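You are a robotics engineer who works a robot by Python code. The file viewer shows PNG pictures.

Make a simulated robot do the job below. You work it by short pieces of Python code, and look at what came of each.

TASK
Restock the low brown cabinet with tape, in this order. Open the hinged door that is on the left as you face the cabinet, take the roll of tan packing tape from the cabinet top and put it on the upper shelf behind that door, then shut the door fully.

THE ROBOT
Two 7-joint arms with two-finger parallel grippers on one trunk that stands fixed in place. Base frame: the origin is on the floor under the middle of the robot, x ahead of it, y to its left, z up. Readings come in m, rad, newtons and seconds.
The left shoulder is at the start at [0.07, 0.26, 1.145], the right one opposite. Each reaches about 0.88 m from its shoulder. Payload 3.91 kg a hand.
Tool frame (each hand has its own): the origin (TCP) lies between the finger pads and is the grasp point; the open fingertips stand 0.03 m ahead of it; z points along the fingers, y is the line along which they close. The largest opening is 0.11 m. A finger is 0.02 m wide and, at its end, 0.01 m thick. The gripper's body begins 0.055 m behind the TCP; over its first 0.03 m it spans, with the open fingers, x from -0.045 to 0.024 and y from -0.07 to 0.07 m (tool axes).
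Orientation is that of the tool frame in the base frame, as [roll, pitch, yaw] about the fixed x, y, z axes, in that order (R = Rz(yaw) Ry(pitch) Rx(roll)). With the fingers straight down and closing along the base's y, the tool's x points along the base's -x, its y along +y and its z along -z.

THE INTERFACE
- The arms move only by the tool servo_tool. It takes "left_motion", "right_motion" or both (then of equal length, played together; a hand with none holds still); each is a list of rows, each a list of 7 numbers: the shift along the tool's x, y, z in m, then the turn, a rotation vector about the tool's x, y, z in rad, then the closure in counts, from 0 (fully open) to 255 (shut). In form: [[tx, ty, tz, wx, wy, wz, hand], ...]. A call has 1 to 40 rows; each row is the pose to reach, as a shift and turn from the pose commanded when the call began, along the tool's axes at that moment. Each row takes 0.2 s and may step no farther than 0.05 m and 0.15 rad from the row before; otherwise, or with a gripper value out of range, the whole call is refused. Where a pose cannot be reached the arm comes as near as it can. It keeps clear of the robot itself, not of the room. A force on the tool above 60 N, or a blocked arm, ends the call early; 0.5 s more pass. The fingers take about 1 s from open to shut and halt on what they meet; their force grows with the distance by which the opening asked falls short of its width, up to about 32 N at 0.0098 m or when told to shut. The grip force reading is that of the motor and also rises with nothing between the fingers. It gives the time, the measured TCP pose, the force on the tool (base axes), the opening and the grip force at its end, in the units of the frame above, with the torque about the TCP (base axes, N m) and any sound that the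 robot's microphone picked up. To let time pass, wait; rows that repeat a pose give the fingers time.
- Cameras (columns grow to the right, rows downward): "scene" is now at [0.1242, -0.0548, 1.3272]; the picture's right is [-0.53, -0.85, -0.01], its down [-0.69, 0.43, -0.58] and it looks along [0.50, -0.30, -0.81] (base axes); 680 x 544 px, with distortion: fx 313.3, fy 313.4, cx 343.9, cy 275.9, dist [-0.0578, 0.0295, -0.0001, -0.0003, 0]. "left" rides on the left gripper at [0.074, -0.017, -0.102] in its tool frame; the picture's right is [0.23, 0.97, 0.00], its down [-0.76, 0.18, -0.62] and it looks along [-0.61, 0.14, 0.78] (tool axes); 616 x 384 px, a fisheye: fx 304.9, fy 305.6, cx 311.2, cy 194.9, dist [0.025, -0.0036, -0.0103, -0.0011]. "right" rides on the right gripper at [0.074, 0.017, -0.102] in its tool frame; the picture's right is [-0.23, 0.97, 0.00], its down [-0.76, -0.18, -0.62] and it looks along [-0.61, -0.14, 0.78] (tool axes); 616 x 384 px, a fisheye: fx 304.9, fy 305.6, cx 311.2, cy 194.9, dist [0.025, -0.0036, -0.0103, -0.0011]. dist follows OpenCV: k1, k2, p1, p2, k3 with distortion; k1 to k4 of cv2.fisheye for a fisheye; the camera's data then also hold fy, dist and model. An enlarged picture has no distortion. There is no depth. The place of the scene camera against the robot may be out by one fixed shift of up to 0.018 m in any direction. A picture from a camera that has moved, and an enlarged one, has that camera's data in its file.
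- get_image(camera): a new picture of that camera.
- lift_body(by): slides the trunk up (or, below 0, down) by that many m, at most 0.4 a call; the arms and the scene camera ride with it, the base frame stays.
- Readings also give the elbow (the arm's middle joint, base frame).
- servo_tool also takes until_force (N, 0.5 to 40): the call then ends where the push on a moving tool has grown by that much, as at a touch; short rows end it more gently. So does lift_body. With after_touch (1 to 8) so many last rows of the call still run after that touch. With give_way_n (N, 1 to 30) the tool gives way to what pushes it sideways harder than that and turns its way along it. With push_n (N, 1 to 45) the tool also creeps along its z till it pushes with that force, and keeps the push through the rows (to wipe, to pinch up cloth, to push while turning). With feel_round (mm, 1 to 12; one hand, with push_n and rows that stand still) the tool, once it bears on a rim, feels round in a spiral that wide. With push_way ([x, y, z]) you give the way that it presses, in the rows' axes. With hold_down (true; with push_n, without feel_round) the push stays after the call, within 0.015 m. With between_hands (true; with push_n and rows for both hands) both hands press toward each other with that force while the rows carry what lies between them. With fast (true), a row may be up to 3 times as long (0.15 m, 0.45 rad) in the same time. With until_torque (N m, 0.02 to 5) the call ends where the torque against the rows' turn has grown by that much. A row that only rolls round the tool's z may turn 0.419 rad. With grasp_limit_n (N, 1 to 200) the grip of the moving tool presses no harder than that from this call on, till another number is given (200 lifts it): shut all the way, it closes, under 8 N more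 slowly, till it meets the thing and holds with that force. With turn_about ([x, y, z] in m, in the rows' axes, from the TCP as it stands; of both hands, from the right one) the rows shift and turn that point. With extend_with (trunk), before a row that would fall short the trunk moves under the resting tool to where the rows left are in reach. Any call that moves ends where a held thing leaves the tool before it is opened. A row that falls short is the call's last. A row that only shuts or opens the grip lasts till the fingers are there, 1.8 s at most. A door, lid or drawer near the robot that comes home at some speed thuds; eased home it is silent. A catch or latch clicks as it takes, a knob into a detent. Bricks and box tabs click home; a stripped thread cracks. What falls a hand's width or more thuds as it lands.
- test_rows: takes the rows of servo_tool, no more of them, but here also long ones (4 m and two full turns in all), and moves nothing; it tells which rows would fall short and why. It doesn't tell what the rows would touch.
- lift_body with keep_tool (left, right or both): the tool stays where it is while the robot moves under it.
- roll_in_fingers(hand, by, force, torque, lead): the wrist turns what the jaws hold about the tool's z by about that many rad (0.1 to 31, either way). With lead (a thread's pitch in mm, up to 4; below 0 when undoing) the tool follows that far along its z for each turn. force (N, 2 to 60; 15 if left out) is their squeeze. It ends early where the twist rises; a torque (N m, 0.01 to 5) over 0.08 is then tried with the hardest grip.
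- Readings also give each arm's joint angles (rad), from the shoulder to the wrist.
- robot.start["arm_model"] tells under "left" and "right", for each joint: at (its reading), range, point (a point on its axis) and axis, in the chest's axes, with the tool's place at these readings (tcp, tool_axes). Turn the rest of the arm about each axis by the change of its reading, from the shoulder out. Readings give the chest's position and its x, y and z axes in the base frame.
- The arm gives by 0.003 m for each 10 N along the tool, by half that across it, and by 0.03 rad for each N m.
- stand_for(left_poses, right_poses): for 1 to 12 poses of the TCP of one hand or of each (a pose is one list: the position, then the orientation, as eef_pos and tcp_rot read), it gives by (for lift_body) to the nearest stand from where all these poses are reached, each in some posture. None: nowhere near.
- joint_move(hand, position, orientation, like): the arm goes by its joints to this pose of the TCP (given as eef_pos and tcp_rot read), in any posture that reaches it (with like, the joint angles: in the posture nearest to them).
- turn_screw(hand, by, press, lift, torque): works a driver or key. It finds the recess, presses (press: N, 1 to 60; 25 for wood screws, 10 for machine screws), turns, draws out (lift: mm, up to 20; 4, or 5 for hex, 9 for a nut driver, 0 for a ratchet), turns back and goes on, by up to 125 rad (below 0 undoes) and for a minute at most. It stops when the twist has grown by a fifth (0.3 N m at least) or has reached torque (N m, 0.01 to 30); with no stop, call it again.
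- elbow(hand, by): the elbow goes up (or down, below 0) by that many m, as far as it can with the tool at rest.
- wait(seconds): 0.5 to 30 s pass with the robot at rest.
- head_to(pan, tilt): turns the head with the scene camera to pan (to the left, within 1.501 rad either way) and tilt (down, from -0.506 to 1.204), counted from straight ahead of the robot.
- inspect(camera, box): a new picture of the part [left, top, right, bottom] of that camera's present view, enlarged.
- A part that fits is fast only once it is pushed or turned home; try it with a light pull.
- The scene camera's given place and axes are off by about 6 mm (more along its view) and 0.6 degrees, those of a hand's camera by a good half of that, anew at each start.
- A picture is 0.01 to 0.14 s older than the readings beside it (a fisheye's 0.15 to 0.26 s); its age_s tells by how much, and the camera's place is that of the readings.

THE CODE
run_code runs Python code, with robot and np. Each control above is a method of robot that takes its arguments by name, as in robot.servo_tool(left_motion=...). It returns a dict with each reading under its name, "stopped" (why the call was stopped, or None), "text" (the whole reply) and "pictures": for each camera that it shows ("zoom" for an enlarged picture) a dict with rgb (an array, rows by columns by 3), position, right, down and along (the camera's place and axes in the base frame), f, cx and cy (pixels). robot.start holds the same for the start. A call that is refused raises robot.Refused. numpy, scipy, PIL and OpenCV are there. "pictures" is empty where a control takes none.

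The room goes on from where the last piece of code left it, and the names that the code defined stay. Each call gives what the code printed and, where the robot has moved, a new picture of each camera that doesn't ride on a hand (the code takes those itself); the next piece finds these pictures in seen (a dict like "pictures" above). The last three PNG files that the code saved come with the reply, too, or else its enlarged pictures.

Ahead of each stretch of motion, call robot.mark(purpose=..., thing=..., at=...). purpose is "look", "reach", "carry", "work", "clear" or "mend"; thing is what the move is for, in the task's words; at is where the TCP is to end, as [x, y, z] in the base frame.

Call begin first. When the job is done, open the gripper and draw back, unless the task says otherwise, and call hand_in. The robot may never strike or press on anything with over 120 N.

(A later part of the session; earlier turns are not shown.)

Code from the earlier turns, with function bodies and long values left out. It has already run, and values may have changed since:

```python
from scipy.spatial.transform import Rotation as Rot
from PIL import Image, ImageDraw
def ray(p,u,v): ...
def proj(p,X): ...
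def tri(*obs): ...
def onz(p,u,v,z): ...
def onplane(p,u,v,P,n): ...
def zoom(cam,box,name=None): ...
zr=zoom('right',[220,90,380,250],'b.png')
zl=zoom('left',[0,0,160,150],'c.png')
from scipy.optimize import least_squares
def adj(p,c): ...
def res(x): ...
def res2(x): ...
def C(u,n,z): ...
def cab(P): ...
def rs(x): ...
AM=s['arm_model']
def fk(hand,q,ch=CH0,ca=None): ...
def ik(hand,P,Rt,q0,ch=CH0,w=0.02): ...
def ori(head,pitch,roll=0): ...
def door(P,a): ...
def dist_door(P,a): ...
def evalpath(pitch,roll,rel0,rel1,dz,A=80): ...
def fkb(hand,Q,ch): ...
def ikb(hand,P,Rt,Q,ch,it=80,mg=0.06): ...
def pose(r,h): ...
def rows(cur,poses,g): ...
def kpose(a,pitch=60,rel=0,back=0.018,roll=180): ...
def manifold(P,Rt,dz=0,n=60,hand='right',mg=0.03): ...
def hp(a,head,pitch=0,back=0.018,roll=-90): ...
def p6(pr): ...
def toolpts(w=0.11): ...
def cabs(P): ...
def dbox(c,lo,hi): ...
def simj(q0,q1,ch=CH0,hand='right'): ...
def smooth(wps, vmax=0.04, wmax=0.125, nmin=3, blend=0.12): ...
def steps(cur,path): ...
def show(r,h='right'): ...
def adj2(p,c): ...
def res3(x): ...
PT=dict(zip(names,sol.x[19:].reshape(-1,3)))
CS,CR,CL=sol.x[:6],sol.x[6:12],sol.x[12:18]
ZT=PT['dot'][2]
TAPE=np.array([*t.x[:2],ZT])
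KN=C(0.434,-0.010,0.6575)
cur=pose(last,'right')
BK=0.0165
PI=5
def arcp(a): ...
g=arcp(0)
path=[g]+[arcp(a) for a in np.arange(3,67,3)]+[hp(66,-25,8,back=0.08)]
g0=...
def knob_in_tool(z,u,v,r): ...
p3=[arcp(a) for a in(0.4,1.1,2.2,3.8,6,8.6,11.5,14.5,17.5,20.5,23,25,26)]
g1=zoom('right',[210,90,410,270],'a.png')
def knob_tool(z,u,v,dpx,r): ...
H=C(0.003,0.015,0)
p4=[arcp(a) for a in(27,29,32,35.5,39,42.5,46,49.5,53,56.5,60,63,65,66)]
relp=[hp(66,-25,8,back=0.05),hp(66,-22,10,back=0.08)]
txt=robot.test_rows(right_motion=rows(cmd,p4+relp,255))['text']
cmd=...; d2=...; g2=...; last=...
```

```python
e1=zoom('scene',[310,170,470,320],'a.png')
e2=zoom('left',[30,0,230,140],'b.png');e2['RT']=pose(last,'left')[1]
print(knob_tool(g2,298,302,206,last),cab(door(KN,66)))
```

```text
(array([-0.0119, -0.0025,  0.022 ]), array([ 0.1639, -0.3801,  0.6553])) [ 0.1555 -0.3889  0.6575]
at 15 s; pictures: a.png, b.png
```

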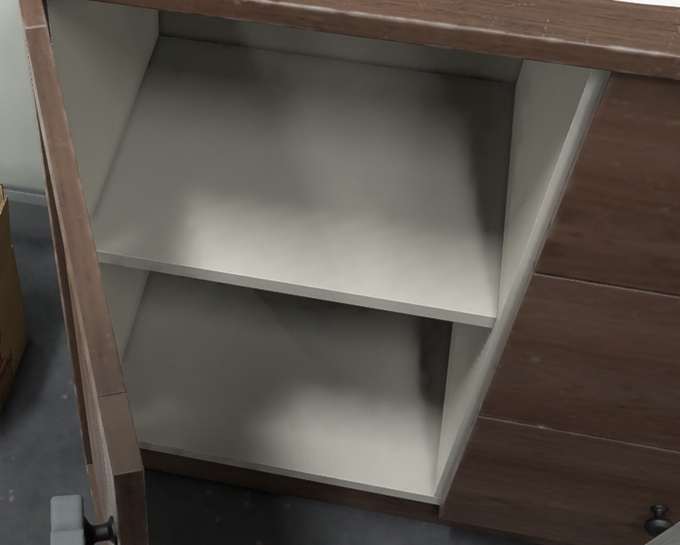

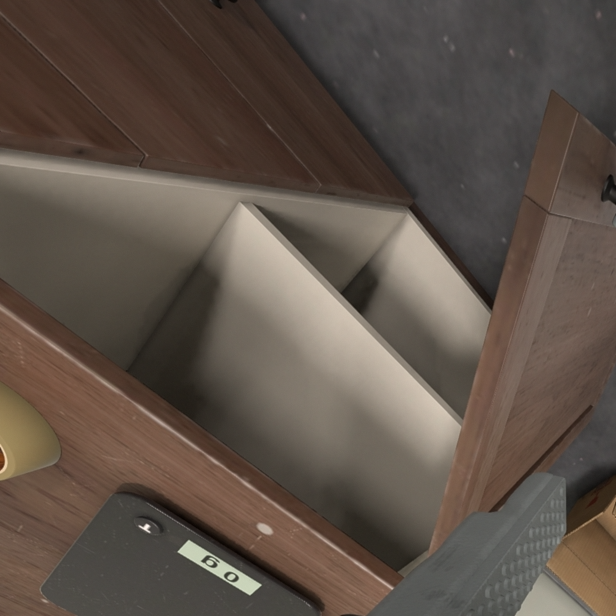

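```python
E1=adj2(e1,CS);E2=adj2(e2,CL)
for nm,a,b in[('shelf FR top',(496,318),(241,202)),('shelf FR bot',(493,327),(253,205)),('bottom FR',(434,497),(407,209)),('door top outer',(113,475),(577,112)),('door top inner',(143,470),(553,90))]:
    X,e=tri((E1,*a),(E2,*b));print(nm,cab(X),e)
print('check dot2',proj(E2,PT['dot2']),proj(adj2(d2,CS),PT['dot2']))
ZS=cab(tri((E1,496,318),(E2,241,202))[0])[2]
for uv in[(97,251),(160,36),(515,83)]: print(cab(onz(E1,*uv,ZS)))
def clear(path,a,ws):
    out=[]
    for (p,Rm),w in zip(path,ws if hasattr(ws,'__len__') else [ws]*len(path)):
        W=p+toolpts(w)@Rm.T
        Rz=Rot.from_rotvec([0,0,np.radians(a)]).as_matrix()
        c=cabs(H+(W-H)@Rz.T)
        out.append((dbox(c,[0.002,0.013,0.078],[0.464,0.033,0.78]).min(),dbox(cabs(W),[-0.005,-0.003,0.778],[1.5,0.42,ZT]).min()))
    return np.array(out).T.round(3)
def tp(head,pitch,back=0.0,up=0.0,base=None):
    Rt=ori(head,pitch,0);b=TAPE if base is None else base
    return b+[0,0,0.0195+up]-(0.016+back)*Rt[:,2],Rt
for head,pitch in[(-35,30),(-35,40)]:
    gt=tp(head,pitch)
    wps=[cmd,hp(66,-24,8,back=0.085),(C(0.235,-0.49,0.665),ori(-22,8,-85)),(C(0.31,-0.42,0.68),ori(-25,10,-70)),(C(0.36,-0.22,0.78),ori(-32,18,-30)),(C(0.345,-0.05,0.875),ori(head,pitch-3,-3)),tp(head,pitch,back=0.085,up=0.015)]
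    p5=smooth(wps);print(steps(cmd,p5));print(clear(p5,66,0.07))
    print(robot.test_rows(right_motion=rows(cmd,p5+[gt],100))['text'])
    print(clear([gt],66,0.11))
    for n in(0.14,0.18):
        pl=tp(head,pitch,base=C(0.29,n,ZS));print(n,robot.stand_for(right_poses=[p6(pl)])['text'])
```

```text
shelf FR top [0.4532 0.0452 0.4319] [0.0002, 0.0002]
shelf FR bot [0.4543 0.0495 0.4114] [0.0006, 0.0006]
bottom FR [0.451  0.0176 0.1129] [0.0004, 0.0004]
door top outer [ 0.1936 -0.4038  0.7747] [0.0014, 0.0014]
door top inner [ 0.2085 -0.3972  0.7736] [0.0004, 0.0004]
check dot2 [[264.85320329 528.34927024]] [[287.35032042  45.95266621]]
[0.0384 0.0458 0.4319]
[0.0221 0.4034 0.4319]
[0.4527 0.4075 0.4319]
(21, np.float64(0.044), 0.12)
[[0.016 0.019 0.029 0.056 0.062 0.067 0.074 0.087 0.094 0.075 0.08  0.108
  0.12  0.136 0.157 0.167 0.18  0.194 0.207 0.215 0.218]
 [0.389 0.413 0.438 0.454 0.442 0.409 0.375 0.344 0.311 0.277 0.242 0.208
  0.174 0.142 0.114 0.089 0.069 0.057 0.056 0.06  0.061]]
every row is in reach
[[0.214]
 [0.004]]
0.14 by: -0.6
0.18 by: -0.6
(21, np.float64(0.045), 0.122)
[[0.016 0.019 0.03  0.057 0.062 0.068 0.075 0.089 0.09  0.073 0.084 0.11
  0.123 0.141 0.16  0.171 0.187 0.203 0.219 0.228 0.233]
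 [0.389 0.414 0.439 0.455 0.44  0.405 0.372 0.34  0.306 0.271 0.236 0.201
  0.167 0.135 0.105 0.081 0.062 0.054 0.061 0.069 0.072]]
every row is in reach
[[0.221]
 [0.003]]
0.14 by: -0.5
0.18 by: -0.5
at 15 s; pictures: scene
```

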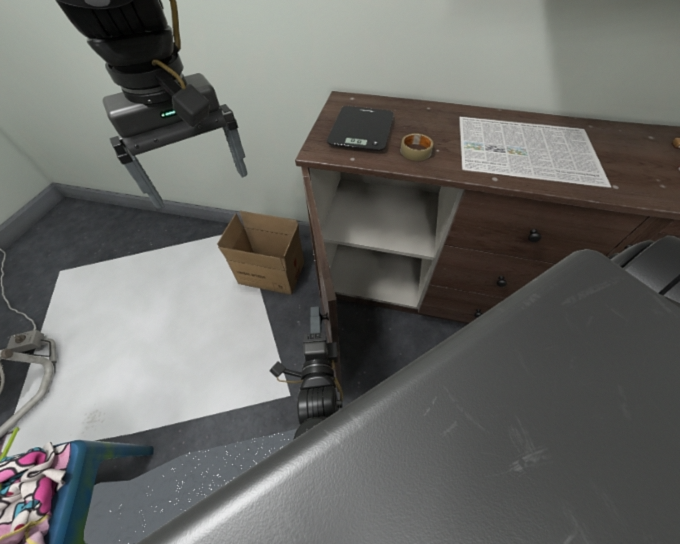

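```python
for head,pitch in[(-32,30),(-32,40)]:
    for u,n in[(0.32,0.12),(0.32,0.15)]:
        pl=tp(head,pitch,base=C(u,n,ZS));print(head,pitch,u,n,robot.stand_for(right_poses=[p6(pl)])['text'])
        for dz in(-0.18,-0.24,-0.3,-0.4):
            Q,m,pts=manifold(*pl,dz=dz,n=30);print('   ',dz,len(Q),*((Q[0].round(2),m[0].round(2),cab(pts[0,3])) if len(Q) else ()))
print(AM['right']['point'])
```

```text
-32 30 0.32 0.12 by: -0.6
    -0.18 25 [ 0.65  0.46 -0.13  0.39  0.07 -0.11 -2.58] 0.35 [ 0.4364 -0.3095  0.7143]
    -0.24 27 [ 0.57  0.7  -0.58  0.85  0.05 -0.45 -2.06] 0.82 [ 0.5186 -0.2969  0.6668]
    -0.3 27 [ 0.59  0.85 -0.68  1.08 -0.05 -0.61 -1.88] 1.05 [ 0.557  -0.279   0.6403]
    -0.4 27 [ 1.11  1.1  -1.39  1.31 -0.3  -0.69 -1.29] 1.17 [ 0.5864 -0.2336  0.6632]
-32 30 0.32 0.15 by: -0.6
    -0.18 0
    -0.24 28 [ 0.67  0.58 -0.31  0.58  0.01 -0.29 -2.38] 0.54 [ 0.4666 -0.292   0.671 ]
    -0.3 27 [ 0.66  0.77 -0.59  0.89 -0.07 -0.51 -2.01] 0.85 [ 0.5242 -0.2744  0.6384]
    -0.4 28 [ 1.08  1.04 -1.29  1.15 -0.29 -0.61 -1.39] 1.11 [ 0.567  -0.2315  0.6513]
-32 40 0.32 0.12 by: -0.5
    -0.18 24 [ 0.79  0.31  0.92  0.4   0.07 -0.31  2.58] 0.36 [ 0.3965 -0.3048  0.7309]
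    -0.24 26 [ 0.63  0.7  -0.46  0.82 -0.21 -0.55 -2.08] 0.78 [ 0.5087 -0.2854  0.6804]
    -0.3 25 [ 1.09  0.96 -1.5   1.02 -0.35 -0.49 -1.21] 0.99 [ 0.5375 -0.2306  0.735 ]
    -0.4 25 [ 1.37  1.06 -1.63  1.22 -0.57 -0.53 -1.07] 0.89 [ 0.5614 -0.2207  0.7013]
-32 40 0.32 0.15 by: -0.5
    -0.18 0
    -0.24 26 [ 0.87  0.3   0.95  0.51  0.14 -0.45  2.49] 0.48 [ 0.382  -0.2943  0.6905]
    -0.3 25 [ 1.14  0.88 -1.57  0.8  -0.34 -0.35 -1.22] 0.77 [ 0.5045 -0.2275  0.7341]
    -0.4 23 [ 0.8   0.84 -0.36  1.03 -0.57 -0.79 -1.94] 0.89 [ 0.5305 -0.2496  0.5838]
[[0.0699, -0.18, 0.0005], [0.0699, -0.2523, 0.001], [0.0705, -0.3373, 0.0764], [0.1027, -0.534, 0.2535], [0.325, -0.4701, 0.2167], [0.3507, -0.5107, 0.1559], [0.3507, -0.5114, 0.1009]]
at 15 s; pictures: scene
```

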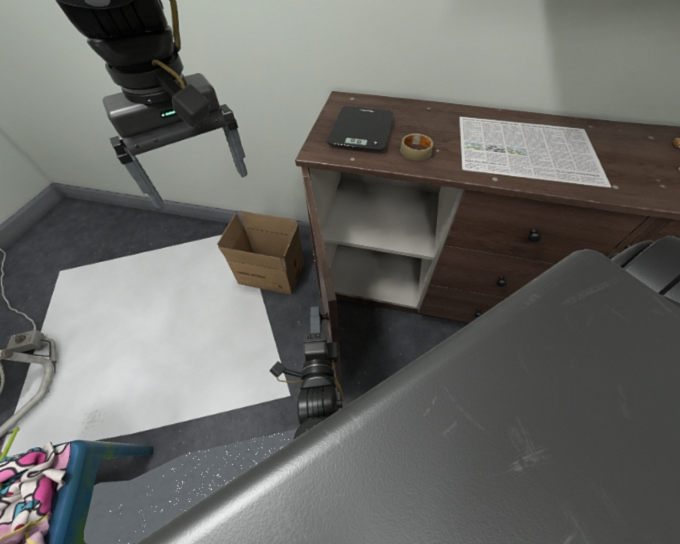

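```python
def tp(head,pitch,back=0.0,up=0.0,base=None):
    Rt=ori(head,pitch,180);b=TAPE if base is None else base
    return b+[0,0,0.021+up]-(0.0165+back)*Rt[:,2],Rt
for head,pitch in[(-35,45),(-35,52)]:
    gt=tp(head,pitch)
    Q,m,pts=manifold(*gt,n=30);print(Q[0].round(2),m[0].round(2))
    for dz in(-0.22,-0.26,-0.3):
        Q,m,pts=manifold(*tp(head,pitch,base=C(0.31,0.15,ZS)),dz=dz,n=30);print('  ',dz,*((Q[0].round(2),m[0].round(2),cab(pts[0,3])) if len(Q) else ()))
    wps=[cmd,hp(66,-24,8,back=0.085),(C(0.235,-0.49,0.665),ori(-22,8,-95)),(C(0.31,-0.42,0.675),ori(-25,14,-110)),(C(0.36,-0.22,0.78),ori(-32,28,-150)),(C(0.345,-0.06,0.89),ori(head,pitch-3,-177)),tp(head,pitch,back=0.095,up=0.01)]
    p5=smooth(wps);print(steps(cmd,p5));print(clear(p5,66,np.linspace(0.066,0.11,len(p5))))
    ext=[gt,tp(head,pitch,up=0.06),tp(head,pitch,base=C(0.34,-0.08,ZT+0.05)),tp(head,pitch,base=C(0.34,-0.08,ZS+0.26+0.06)),tp(head,pitch,base=C(0.31,0.15,ZS+0.26+0.03)),tp(head,pitch,base=C(0.31,0.15,ZS+0.26-0.01))]
    print(robot.test_rows(right_motion=rows(cmd,p5+ext,100))['text'])
    print(clear([gt],66,0.11))
```

```text
[ 0.6   0.59  0.13  1.21 -0.41 -1.12  0.75] 0.89
   -0.22
   -0.26 [ 0.79  0.44  0.26  0.57  0.01 -0.67  0.15] 0.54 [ 0.4159 -0.2863  0.6682]
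   -0.3 [ 0.75  0.46  0.21  0.76 -0.05 -0.83  0.26] 0.73 [ 0.4306 -0.2893  0.6202]
(21, np.float64(0.045), 0.119)
[[0.016 0.019 0.03  0.057 0.057 0.056 0.069 0.084 0.084 0.089 0.087 0.097
  0.113 0.131 0.152 0.176 0.199 0.22  0.236 0.247 0.251]
 [0.389 0.414 0.44  0.457 0.444 0.411 0.378 0.346 0.311 0.275 0.24  0.206
  0.174 0.144 0.111 0.087 0.073 0.066 0.074 0.079 0.082]]
every row is in reach
[[0.231]
 [0.004]]
[ 0.69  0.56  0.2   1.11 -0.51 -1.22  0.72] 0.79
   -0.22
   -0.26 [ 0.94  0.45  0.28  0.35  0.04 -0.7   0.05] 0.32 [ 0.4025 -0.2631  0.7106]
   -0.3 [ 0.86  0.44  0.3   0.63  0.03 -0.91  0.07] 0.6 [ 0.4086 -0.2752  0.6472]
(21, np.float64(0.045), 0.121)
[[0.016 0.019 0.031 0.058 0.057 0.057 0.07  0.085 0.084 0.088 0.088 0.099
  0.117 0.137 0.161 0.187 0.213 0.232 0.244 0.252 0.255]
 [0.389 0.415 0.44  0.457 0.442 0.408 0.375 0.342 0.306 0.27  0.234 0.2
  0.168 0.137 0.105 0.082 0.071 0.068 0.079 0.086 0.089]]
every row is in reach
[[0.235]
 [0.004]]
at 15 s; pictures: scene
```

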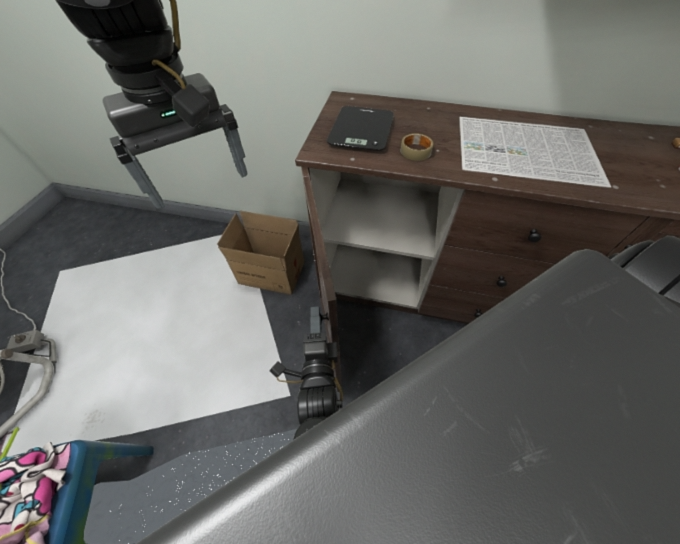

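```python
HD,PT_=-35,45
back=hp(66,-24,8,back=0.088)
pa=[cmd]+smooth([cmd,back],vmax=0.03)
wps=[back,(C(0.235,-0.485,0.668),ori(-22,8,-95)),(C(0.31,-0.42,0.675),ori(-25,14,-110)),(C(0.36,-0.22,0.78),ori(-32,28,-150)),(C(0.345,-0.06,0.89),ori(HD,PT_-3,-177)),tp(HD,PT_,back=0.085,up=0.008)]
p5=smooth(wps);print(steps(back,p5))
txt=robot.test_rows(right_motion=rows(cmd,pa+p5,100))['text'];print(txt)
assert txt.startswith('every')
robot.mark(purpose='clear',thing='left cabinet door',at=[float(x) for x in back[0]])
last=robot.servo_tool(right_motion=rows(cmd,pa,115));show(last);cmd=pa[-1];print(pose(last,'right')[0]-cmd[0])
assert last['stopped'] is None
kb=zoom('right',[190,20,450,220],'c.png');kb['RT']=pose(last,'right')[1];print(proj(adj2(kb,CR),door(KN,66)))
robot.mark(purpose='reach',thing='roll of tan packing tape',at=[float(x) for x in tp(HD,PT_)[0]])
last=robot.servo_tool(right_motion=rows(cmd,p5,np.clip(np.linspace(150,-20,len(p5)),0,115)));show(last);cmd=p5[-1];print(pose(last,'right')[0]-cmd[0])
t1=zoom('right',[170,10,450,230],'a.png');t1['RT']=pose(last,'right')[1]
t1s=zoom('scene',[350,90,490,210],'b.png')
def draw_tape(z,c,base,name,h=0.0291,r=0.0435):
    im=Image.fromarray(z['rgb']);d=ImageDraw.Draw(im);th=np.linspace(0,2*np.pi,48)
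    for zz in(0,h):
        for u,v in proj(adj2(z,c),base+np.c_[r*np.cos(th),r*np.sin(th),0*th+zz]): d.ellipse([u-1,v-1,u+1,v+1],fill=(255,0,0) if zz else (0,255,255))
    im.save(name)
draw_tape(t1,CR,TAPE,'a.png')
```

```text
(19, np.float64(0.045), 0.12)
every row is in reach
t 17.6 stopped None | cab [ 0.1848 -0.4694  0.6716] F [-0.4, -0.6, -0.7] T [0.02, 0.01, 0.01] w 0.0607 gf 0.1 q [-0.323, -0.112, -0.782, 1.587, 1.18, 0.195, 1.58] elbow [-0.0286, -0.1979, 0.7823] chest [-0.0002, -0.0077, 1.1462]
{"right joints allow a turn about the tool's z of": [0.175, -4.538]}
[0.00199412 0.00085148 0.00185277]
[[271.08422426 310.51304073]]
t 22.5 stopped None | cab [0.3291 0.0371 0.9035] F [0.5, 0.1, 0.3] T [-0.02, -0.05, -0.02] w 0.1096 gf 0.1 q [0.592, 0.354, 0.274, 1.595, 0.515, -1.482, -0.298] elbow [0.2927, -0.4001, 0.8711] chest [0.0001, -0.0081, 1.1466]
{"right joints allow a turn about the tool's z of": [5.76, -5.061]}
[0.00073542 0.00097876 0.00143933]
at 22 s; pictures: scene, c.png, b.png, a.png
```

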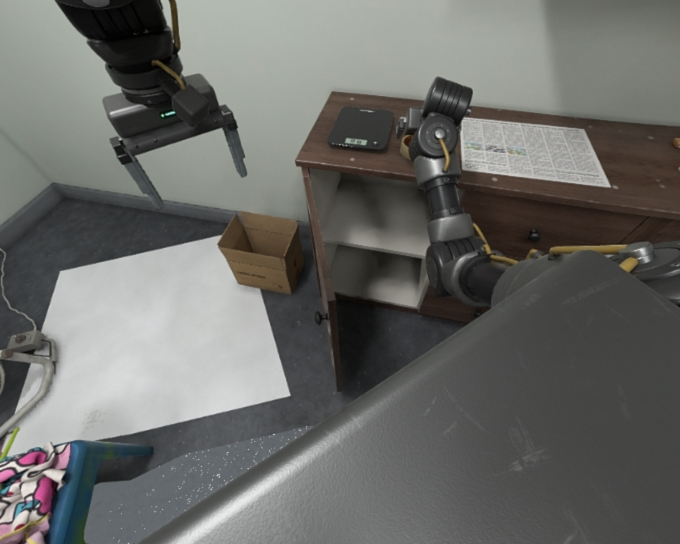

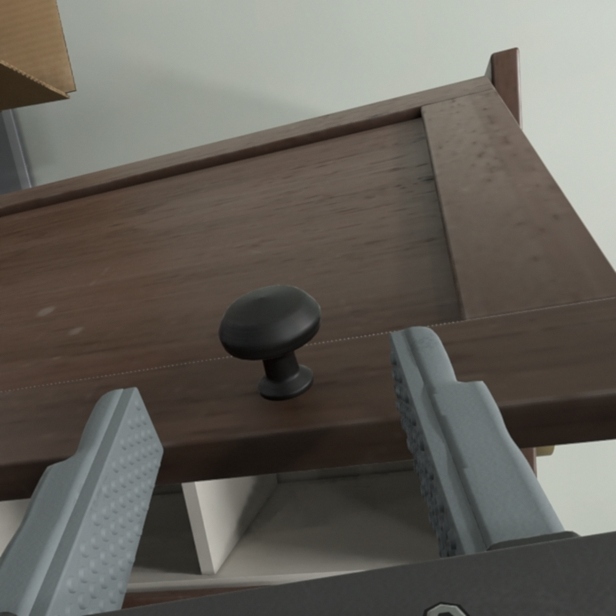

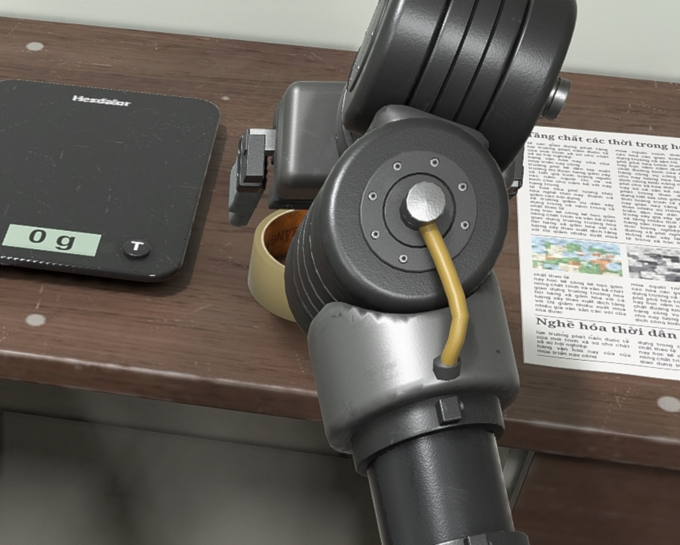

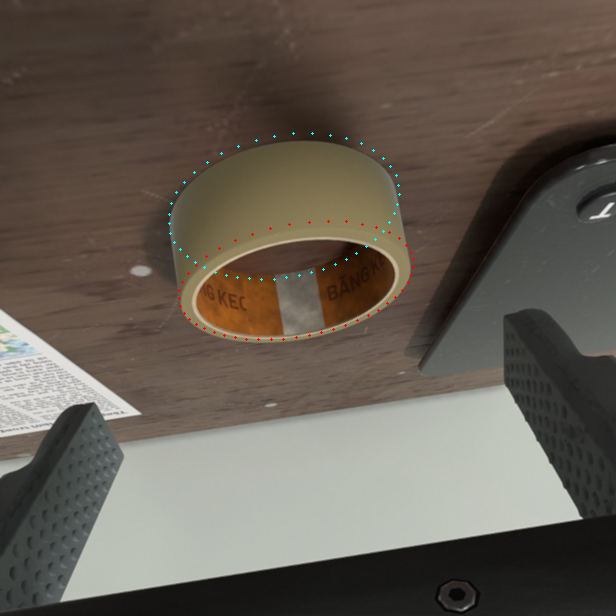

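```python
T1=adj2(t1,CR)
print('dot',cab(tri((T1,141,271),(adj2(zr,CR),146,532))[0]),cab(tri((T1,141,271),(adj2(zr,CR),146,532),(adj2(zl,CL),40,486))[0]),cab(PT['dot']))
def rs2(x):
    cx,cy,z0=x;o=[]
    for pts,zz,r in(([(180,303),(270,343),(411,268),(360,324),(205,331)],z0+0.0291,0.0435),([(193,301),(300,241),(396,272),(290,335),(230,262)],z0+0.0291,0.0375),([(300,140),(230,155),(180,197),(360,151),(390,175)],z0,0.0435)):
        th=np.linspace(0,2*np.pi,1500);uv=proj(T1,np.c_[cx+r*np.cos(th),cy+r*np.sin(th),0*th+zz])
        for p in pts:o.append(np.linalg.norm(uv-p,axis=1).min())
    return o
t2=least_squares(rs2,TAPE+[0.001,-0.001,0.001],diff_step=1e-4);print(cab(t2.x),t2.fun.round(1),cab(TAPE))
assert np.linalg.norm(t2.x-TAPE)<0.009
TAPE2=t2.x.copy();TAPE2[2]=max(TAPE2[2],ZT+0.001)
gt=tp(HD,PT_,base=TAPE2,up=0.0005)
p6_=smooth([cmd,gt],vmax=0.022)
last=robot.servo_tool(right_motion=rows(cmd,p6_,0));show(last);cmd=gt;print(pose(last,'right')[0]-cmd[0])
if last['stopped'] is None and np.linalg.norm(last['right_force'])<3:
    last=robot.servo_tool(right_motion=[[0,0,0,0,0,0,255]],grasp_limit_n=15);show(last)
t3=zoom('right',[110,20,510,280],'a.png');t3['RT']=pose(last,'right')[1]
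t3l=zoom('left',[0,40,120,170],'b.png')
```

```text
dot [0.3787 0.126  0.8023] [0.3788 0.1258 0.802 ] [0.3789 0.1262 0.8013]
[0.3183 0.11   0.8018] [0.8 0.2 0.5 1.6 1.5 3.  0.8 0.9 1.2 0.3 0.5 1.  1.8 0.2 0.4] [0.3177 0.1079 0.8013]
t 24.2 stopped None | cab [0.3194 0.0987 0.837 ] F [-0.2, 0.4, -0.2] T [-0.02, 0.01, -0.01] w 0.1096 gf 0.1 q [0.707, 0.276, 0.466, 1.216, 0.346, -1.147, -0.339] elbow [0.3243, -0.3762, 0.8904] chest [0.0002, -0.0082, 1.1466]
{"right joints allow a turn about the tool's z of": [5.585, -5.585]}
[0.00080065 0.0005355  0.00154341]
t 26.3 stopped None | cab [0.3183 0.098  0.8369] F [0.5, -1.1, 1.1] T [0.0, -0.02, 0.02] w 0.0861 gf 15.3 q [0.709, 0.276, 0.464, 1.216, 0.346, -1.148, -0.339] elbow [0.3273, -0.3749, 0.8877] chest [0.0, -0.008, 1.1466]
{'left_mean force': [-0.18, -0.12, -0.11], 'right_mean force': [0.08, -0.1, 0.55], "right joints allow a turn about the tool's z of": [5.585, -5.585]}
at 26 s; pictures: scene, a.png, b.png
```

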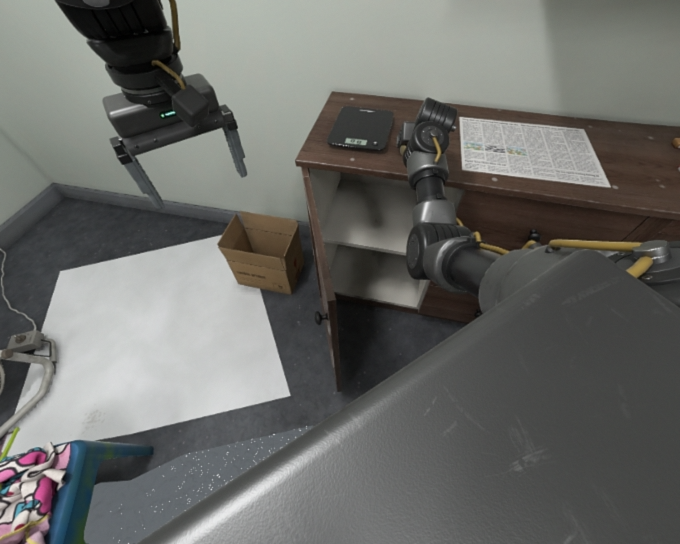

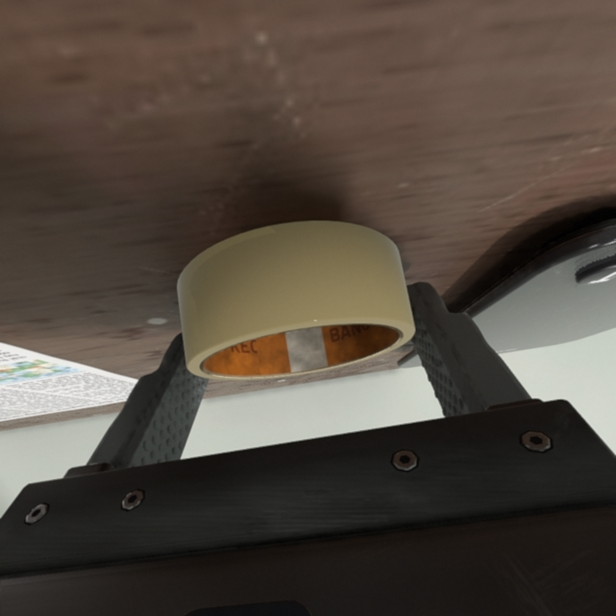

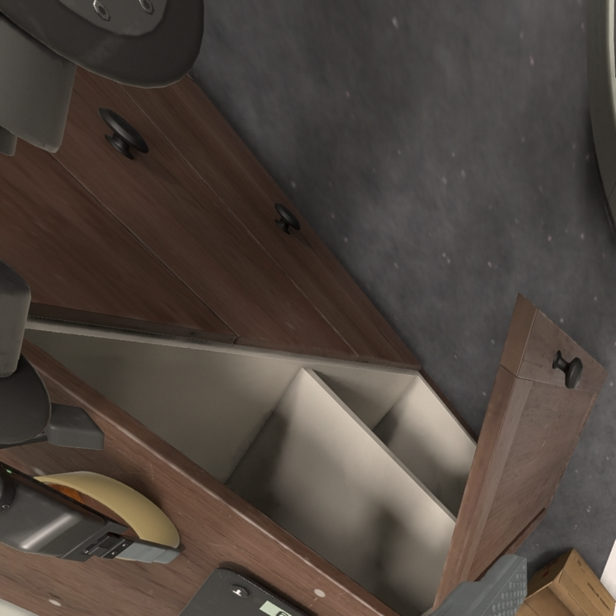

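```python
DZ=-0.27
def cp(u,n,z,head=HD): return tp(head,PT_,base=C(u,n,z),up=0.0005)
PLACE=cp(0.315,0.15,ZS)
robot.mark(purpose='carry',thing='roll of tan packing tape',at=[float(x) for x in PLACE[0]])
wps=[cmd,cp(0.319,0.098,ZT+0.035),cp(0.33,-0.03,ZT+0.045),cp(0.338,-0.088,ZT+0.005),cp(0.34,-0.09,ZS-DZ+0.055)]
p7=smooth(wps,vmax=0.033);print(steps(cmd,p7),clear(p7,66,0.087))
ext=[cp(0.315,0.15,ZS-DZ+0.03),cp(0.315,0.15,ZS-DZ-0.01)]
txt=robot.test_rows(right_motion=rows(cmd,p7+ext,255))['text'];print(txt);assert txt.startswith('every')
last=robot.servo_tool(right_motion=rows(cmd,p7,255));show(last);cmd=p7[-1];print(pose(last,'right')[0]-cmd[0])
def armclear(r,h,dz,a=66):
    ch=np.array(r['chest position'])+[0,-0.007,dz]
    p,Rm,pts=fk(h,np.array(r[h+'_joint angles']),ch)
    seg=np.concatenate([np.linspace(pts[i],pts[j],12) for i,j in((1,3),(3,4),(4,5))]);W=p+toolpts(r[h+'_grip_width'])@Rm.T
    Rz=Rot.from_rotvec([0,0,np.radians(a)]).as_matrix()
    f=lambda X:dbox(cabs(H+(X-H)@Rz.T),[0.002,0.013,0.078],[0.464,0.033,0.78]).min().round(3)
    print(h,'axis to door',f(seg),'hand to door',f(W),'elbow',cab(pts[3]))
for h in('right','left'): armclear(last,h,DZ)
t4=zoom('right',[110,20,510,280],'a.png')
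```

```text
(11, np.float64(0.037), 0.0) [[0.237 0.242 0.239 0.231 0.222 0.213 0.201 0.183 0.171 0.164 0.161]
 [0.019 0.039 0.044 0.047 0.049 0.051 0.059 0.065 0.061 0.061 0.061]]
every row is in reach
t 29.6 stopped None | cab [ 0.3424 -0.1019  0.7923] F [0.3, 0.1, -0.9] T [0.0, 0.0, 0.02] w 0.0861 gf 15.7 q [0.122, 0.297, 0.127, 1.965, 0.656, -1.401, -0.143] elbow [0.1453, -0.3759, 0.7905] chest [0.0001, -0.0082, 1.1466]
{"right joints allow a turn about the tool's z of": [2.618, -5.411]}
[-5.32671688e-04  1.92226800e-05  2.23273811e-03]
right axis to door 0.187 hand to door 0.152 elbow [ 0.5117 -0.4555  0.5215]
left axis to door 0.255 hand to door 0.082 elbow [ 0.0131 -0.6744  1.1071]
at 30 s; pictures: scene, a.png
```

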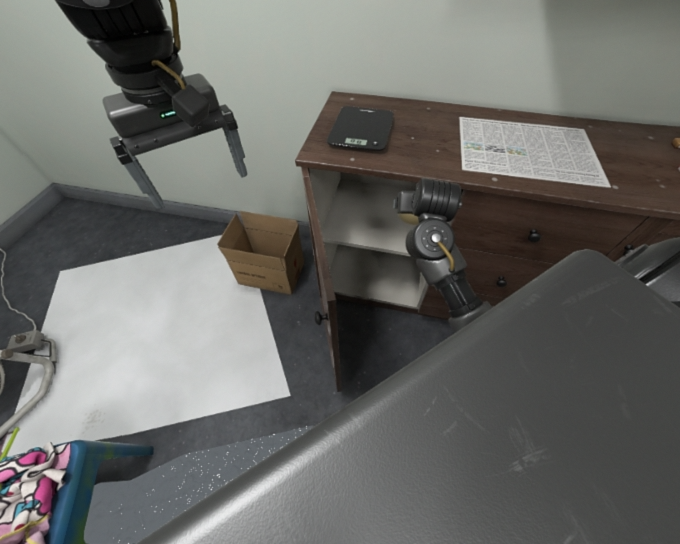

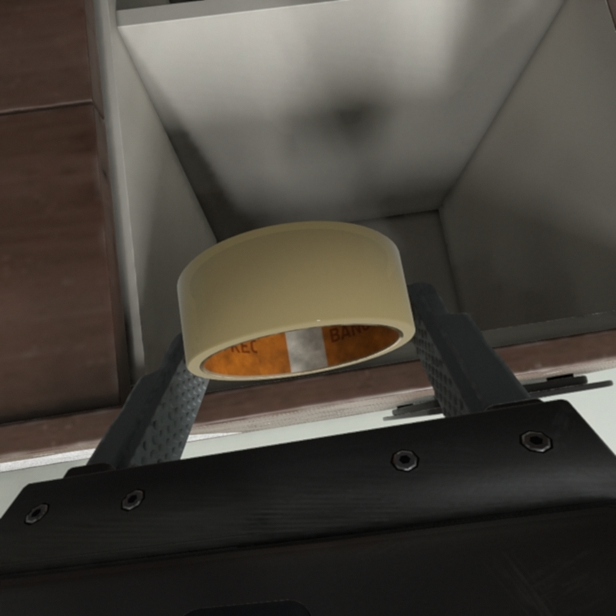

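```python
last=robot.lift_body(by=DZ);show(last);print(last['left_eef_pos'],last['left_force'])
cmd=(cmd[0]+[0,0,DZ],cmd[1]);print(pose(last,'right')[0]-cmd[0])
t5=zoom('right',[60,0,560,280],'a.png');t5['RT']=pose(last,'right')[1]
print(proj(adj2(t5,CR),[C(0.4532,0.045,ZS),C(0.022,0.045,ZS),C(0.022,0.404,ZS),C(0.4527,0.406,ZS)]))
p8=smooth([cmd,cp(0.32,0.10,ZS+0.04),cp(0.315,0.15,ZS+0.014)],vmax=0.03)
print(steps(cmd,p8),robot.test_rows(right_motion=rows(cmd,p8+[cp(0.315,0.15,ZS-0.01)],255))['text'])
```

```text
t 33.4 stopped None | cab [ 0.3418 -0.1032  0.5227] F [0.8, 0.1, -0.7] T [-0.01, 0.02, 0.04] w 0.0861 gf 15.5 q [0.131, 0.288, 0.133, 1.963, 0.684, -1.4, -0.183] elbow [0.1487, -0.3722, 0.5195] chest [0.0002, -0.0061, 0.8757]
[0.5227, -0.0716, 0.7964] [0.0, -0.5, 0.8]
[-0.00103267  0.00141922  0.00263274]
[[201.838405   336.05476852]
 [546.05396716 284.98724248]
 [415.28561636 356.5675166 ]
 [261.03962637 380.87544781]]
(11, np.float64(0.028), 0.0) every row is in reach
at 33 s; pictures: scene, a.png
```

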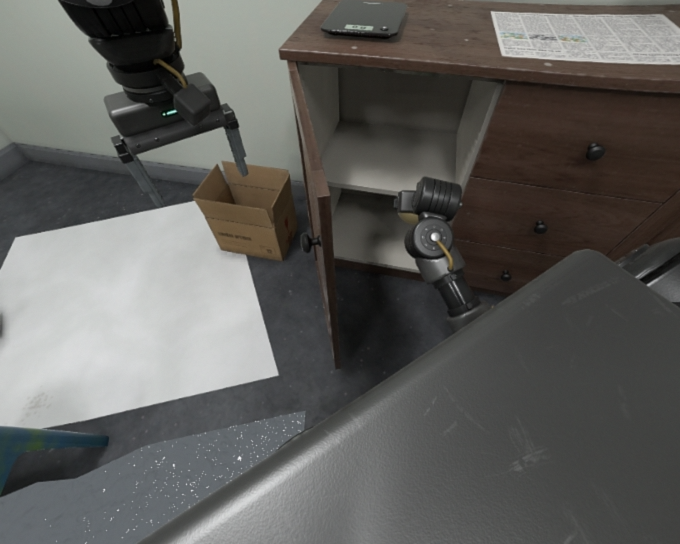

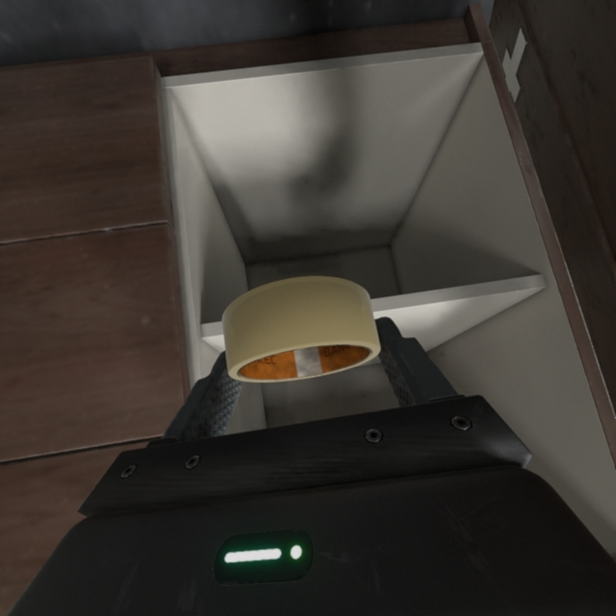

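```python
last=robot.servo_tool(right_motion=rows(cmd,p8,255));show(last);cmd=p8[-1];print(pose(last,'right')[0]-cmd[0]);armclear(last,'right',0)
assert last['stopped'] is None and np.linalg.norm(last['right_force'])<3
p9=[(cmd[0]-[0,0,d],cmd[1]) for d in(0.004,0.008,0.011,0.013,0.015,0.017,0.019,0.021,0.023)]
last=robot.servo_tool(right_motion=rows(cmd,p9,255),until_force=2.5);show(last)
t6=zoom('right',[110,20,510,280],'a.png')
zoom('scene',[320,70,490,220],'b.png')
```

```text
t 36.1 stopped None | cab [0.3154 0.1369 0.4792] F [-0.1, 0.3, -1.0] T [0.01, -0.02, -0.03] w 0.0861 gf 15.3 q [0.805, 0.337, 0.527, 0.726, 0.182, -0.77, -0.239] elbow [0.3404, -0.3993, 0.6506] chest [0.0004, -0.0064, 0.8757]
{"right joints allow a turn about the tool's z of": [5.411, -5.585]}
[1.67720516e-05 2.31064550e-03 1.32738110e-04]
right axis to door 0.203 hand to door 0.224 elbow [ 0.388  -0.2988  0.6503]
t 37.7 stopped stopped in row 5 (right hand): the force on the tool changed by as much as was asked; the commanded pose now lies on the row's line, as far along as the tool got | cab [0.3161 0.138  0.4706] F [0.1, 0.2, 1.7] T [0.03, -0.06, 0.0] w 0.0861 gf 15.3 q [0.813, 0.347, 0.532, 0.672, 0.169, -0.726, -0.229] elbow [0.3445, -0.4048, 0.6555] chest [0.0002, -0.0062, 0.8757]
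{"right joints allow a turn about the tool's z of": [5.411, -5.585], 'stopped in row 5 (right hand)': "the force on the tool changed by as much as was asked; the commanded pose now lies on the row's line, as far along as the tool got"}
at 38 s; pictures: scene, a.png, b.png
```

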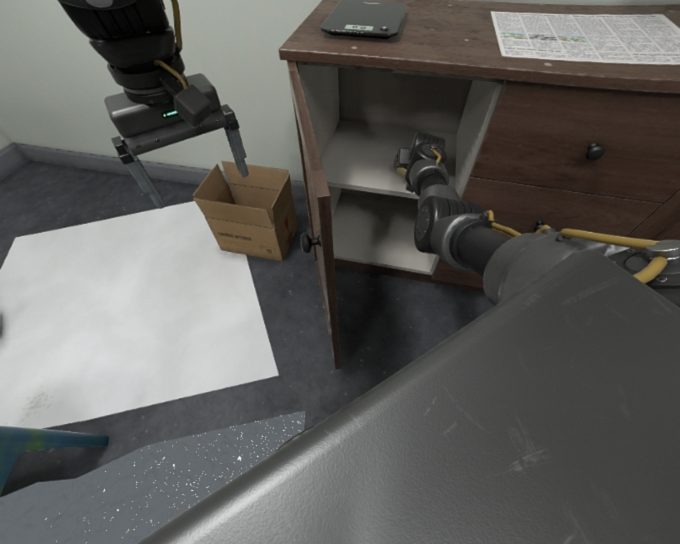

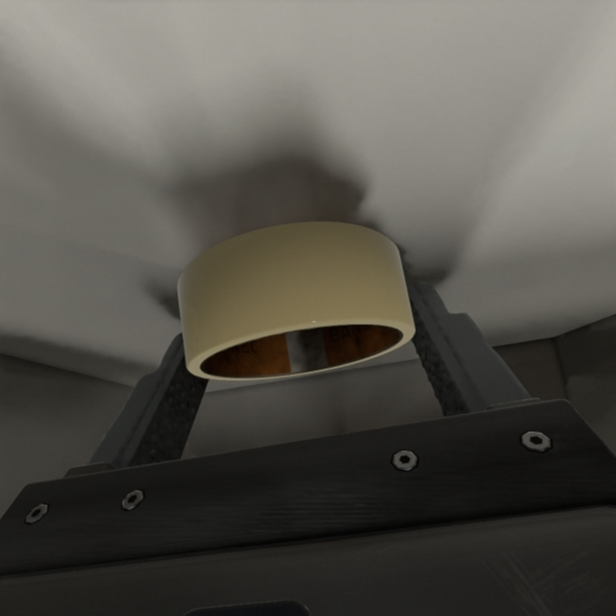

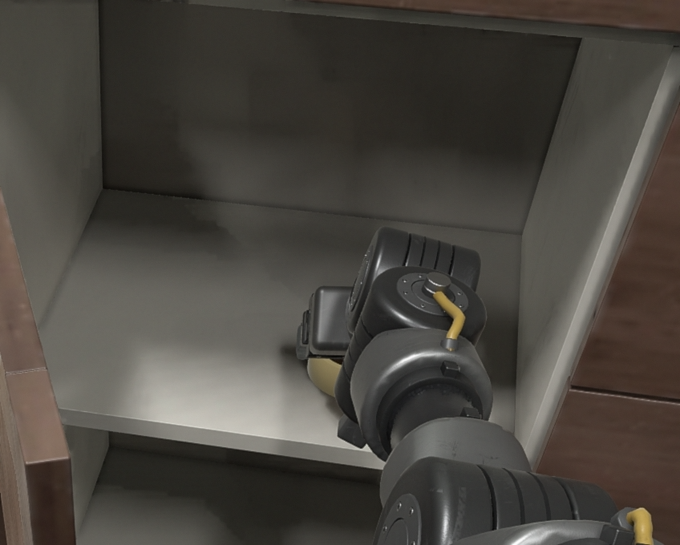

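```python
cur=(pose(last,'right')[0],cmd[1])
out=(C(0.355,-0.17,0.49),ori(-32,30,-155))
wps=[cur,(cur[0]-0.06*cur[1][:,2]+[0,0,0.005],cur[1]),(C(0.34,-0.04,0.52),ori(HD,42,-178)),out]
p10=[cur]+smooth(wps,vmax=0.036)
txt=robot.test_rows(right_motion=rows(cur,p10,0))['text'];print(steps(cur,p10),txt);assert txt.startswith('every')
robot.mark(purpose='clear',thing='roll of tan packing tape',at=[float(x) for x in out[0]])
last=robot.servo_tool(right_motion=rows(cur,p10,0));show(last);cmd=p10[-1];print(pose(last,'right')[0]-cmd[0])
for h in('right','left'): armclear(last,h,0.27)
t7=zoom('right',[110,20,510,280],'a.png');t7['RT']=pose(last,'right')[1]
t7s=zoom('scene',[320,70,490,220],'b.png')
draw_tape(t7s,CS,C(0.315,0.15,ZS+0.003),'b.png')
```

```text
(13, np.float64(0.036), 0.106) every row is in reach
t 42.3 stopped None | cab [ 0.3558 -0.1694  0.4891] F [0.1, 0.3, -1.0] T [0.01, 0.01, 0.01] w 0.1102 gf 0.2 q [-0.127, -0.038, 0.375, 2.101, 0.26, -0.916, 0.325] elbow [0.0495, -0.2574, 0.4972] chest [0.0003, -0.0062, 0.876]
{"right joints allow a turn about the tool's z of": [0.873, -3.84]}
[-0.00015492 -0.00100926 -0.0009    ]
right axis to door 0.201 hand to door 0.13 elbow [ 0.4935 -0.6062  0.7661]
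left axis to door 0.498 hand to door 0.269 elbow [ 0.013  -0.6746  1.3758]
at 42 s; pictures: scene, a.png, b.png
```

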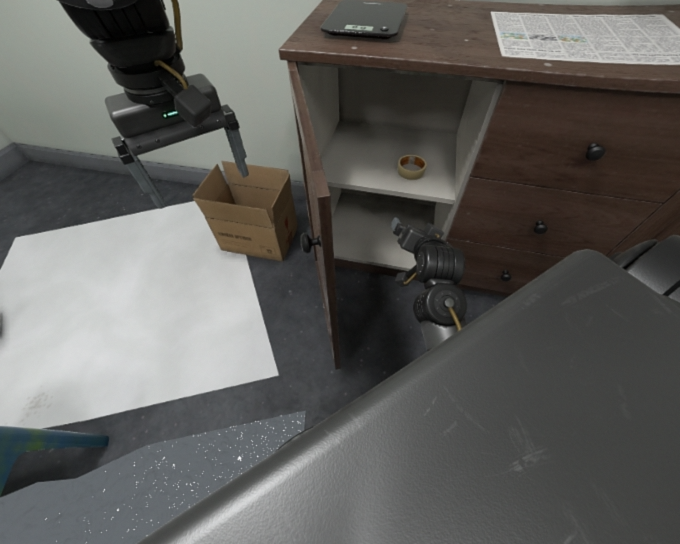

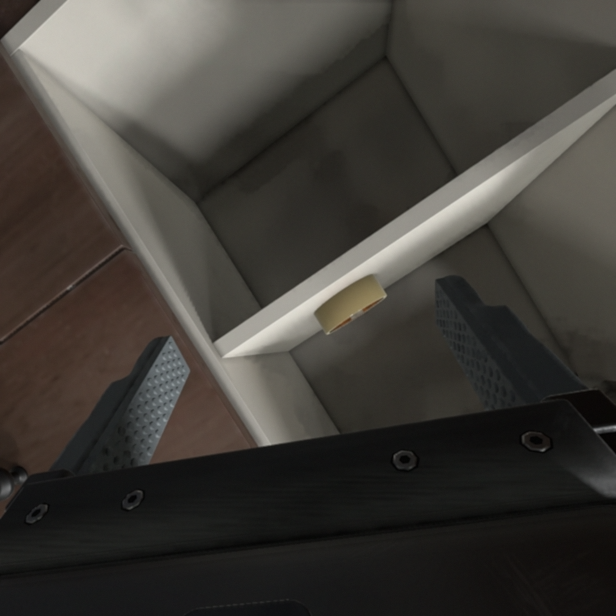

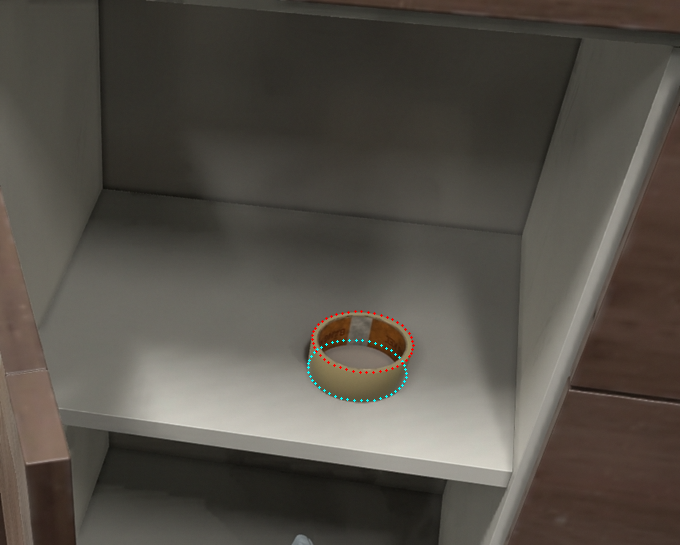

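```python
robot.mark(purpose='reach',thing='knob of the left cabinet door',at=[float(x) for x in arcp(66)[0]])
last=robot.lift_body(by=0.27);show(last)
cmd=(cmd[0]+[0,0,0.27],cmd[1]);print(pose(last,'right')[0]-cmd[0])
wps=[cmd,(C(0.31,-0.42,0.675),ori(-25,14,-110)),(C(0.24,-0.483,0.668),ori(-22,8,-95)),back]
p11=smooth(wps);print(steps(cmd,p11));print(clear(p11,65.5,np.linspace(0.11,0.06,len(p11))))
txt=robot.test_rows(right_motion=rows(cmd,p11+[arcp(a) for a in np.linspace(66,-1,15)],115))['text'];print(txt)
if txt.startswith('every'):
    last=robot.servo_tool(right_motion=rows(cmd,p11,np.clip(np.linspace(10,140,len(p11)),0,115)),grasp_limit_n=22);show(last);cmd=p11[-1];print(pose(last,'right')[0]-cmd[0])
    kb2=zoom('right',[190,20,450,220],'a.png');kb2['RT']=pose(last,'right')[1]
    for a in(64,65,66): print(a,proj(adj2(kb2,CR),door(KN,a)))
```

```text
t 46.1 stopped None | cab [ 0.3562 -0.1693  0.7582] F [-0.6, 0.6, -0.3] T [0.0, -0.01, -0.01] w 0.1102 gf 0.1 q [-0.127, -0.047, 0.377, 2.101, 0.26, -0.913, 0.319] elbow [0.0498, -0.2562, 0.7692] chest [-0.0007, -0.0081, 1.1466]
[-0.00035492 -0.00140926 -0.0018    ]
(13, np.float64(0.042), 0.112)
[[0.117 0.101 0.083 0.079 0.08  0.077 0.074 0.062 0.053 0.056 0.048 0.035
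  0.03 ]
 [0.151 0.179 0.217 0.254 0.289 0.322 0.354 0.383 0.416 0.444 0.449 0.443
  0.437]]
every row is in reach
t 49.5 stopped None | cab [ 0.1877 -0.47    0.6688] F [-1.2, 0.7, 0.5] T [0.03, 0.03, 0.0] w 0.0605 gf 0.1 q [-0.332, -0.12, -0.763, 1.58, 1.162, 0.209, 1.581] elbow [-0.0289, -0.1937, 0.7843] chest [-0.001, -0.0081, 1.1459]
{"right joints allow a turn about the tool's z of": [0.0, -4.538]}
[-0.00050588 -0.00084852 -0.00094723]
64 [[285.79775315 346.55945767]]
65 [[280.69877663 326.08104171]]
66 [[275.41133719 304.4486685 ]]
at 50 s; pictures: scene, a.png
```

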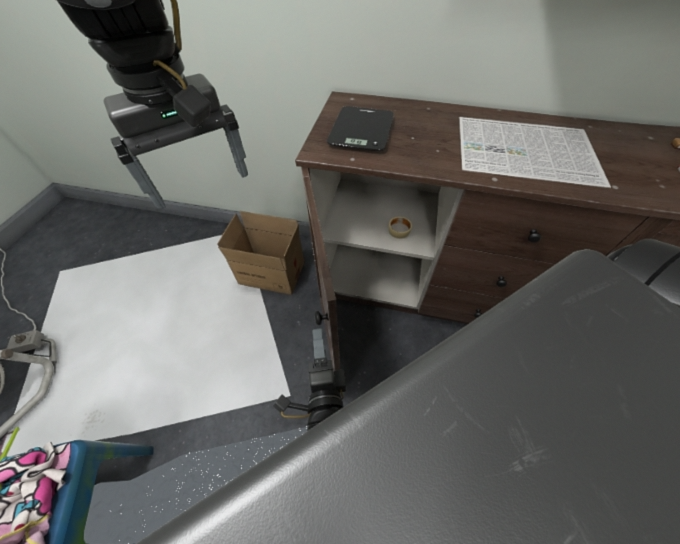

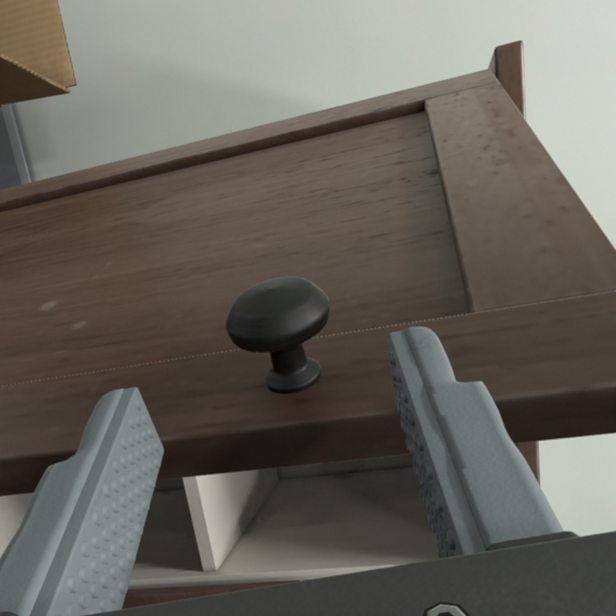

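```python
gk=arcp(65.5)
p12=smooth([cmd,gk],vmax=0.024)
last=robot.servo_tool(right_motion=rows(cmd,p12+[gk],[115]*len(p12)+[255]));show(last);cmd=gk;print(pose(last,'right')[0]-cmd[0])
g3=zoom('right',[210,90,410,270],'a.png')
assert last['stopped'] is None and 0.031<last['right_grip_width']<0.037 and np.linalg.norm(last['right_force'])<8
robot.mark(purpose='work',thing='left cabinet door',at=[float(x) for x in arcp(0)[0]])
p13=[arcp(a) for a in(64.5,62.5,59.5,56,52,48,44,40,36,32,28,24,20,16.5,13,10,7.3,5,3.3,2.3)]
last=robot.servo_tool(right_motion=rows(cmd,p13,255));show(last);cmd=p13[-1];print(pose(last,'right')[0]-cmd[0])
g4=zoom('right',[210,90,410,270],'b.png')
zoom('scene',[380,180,500,290],'c.png');
```

```text
t 52.8 stopped None | cab [ 0.1651 -0.404   0.6599] F [1.7, -1.1, 3.5] T [-0.16, -0.21, 0.05] w 0.0341 gf 19.1 q [-0.19, -0.138, -0.639, 1.428, 1.121, 0.213, 1.655] elbow [0.0228, -0.1917, 0.7743] chest [-0.0012, -0.0085, 1.1459]
{"right joints allow a turn about the tool's z of": [0.0, -4.712]}
[-0.00131928 -0.00010616  0.00096193]
t 57.2 stopped None | cab [ 0.4369 -0.042   0.6596] F [3.2, -0.6, 0.7] T [-0.28, -0.15, 0.09] w 0.0342 gf 20.1 q [-0.052, 0.506, -0.208, 1.196, 0.735, -0.052, 2.274] elbow [0.0837, -0.4399, 0.8104] chest [-0.0007, -0.0075, 1.145]
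{"right joints allow a turn about the tool's z of": [2.618, -6.283]}
[-0.00041193 -0.00257357  0.00066193]
at 57 s; pictures: scene, a.png, b.png, c.png
```

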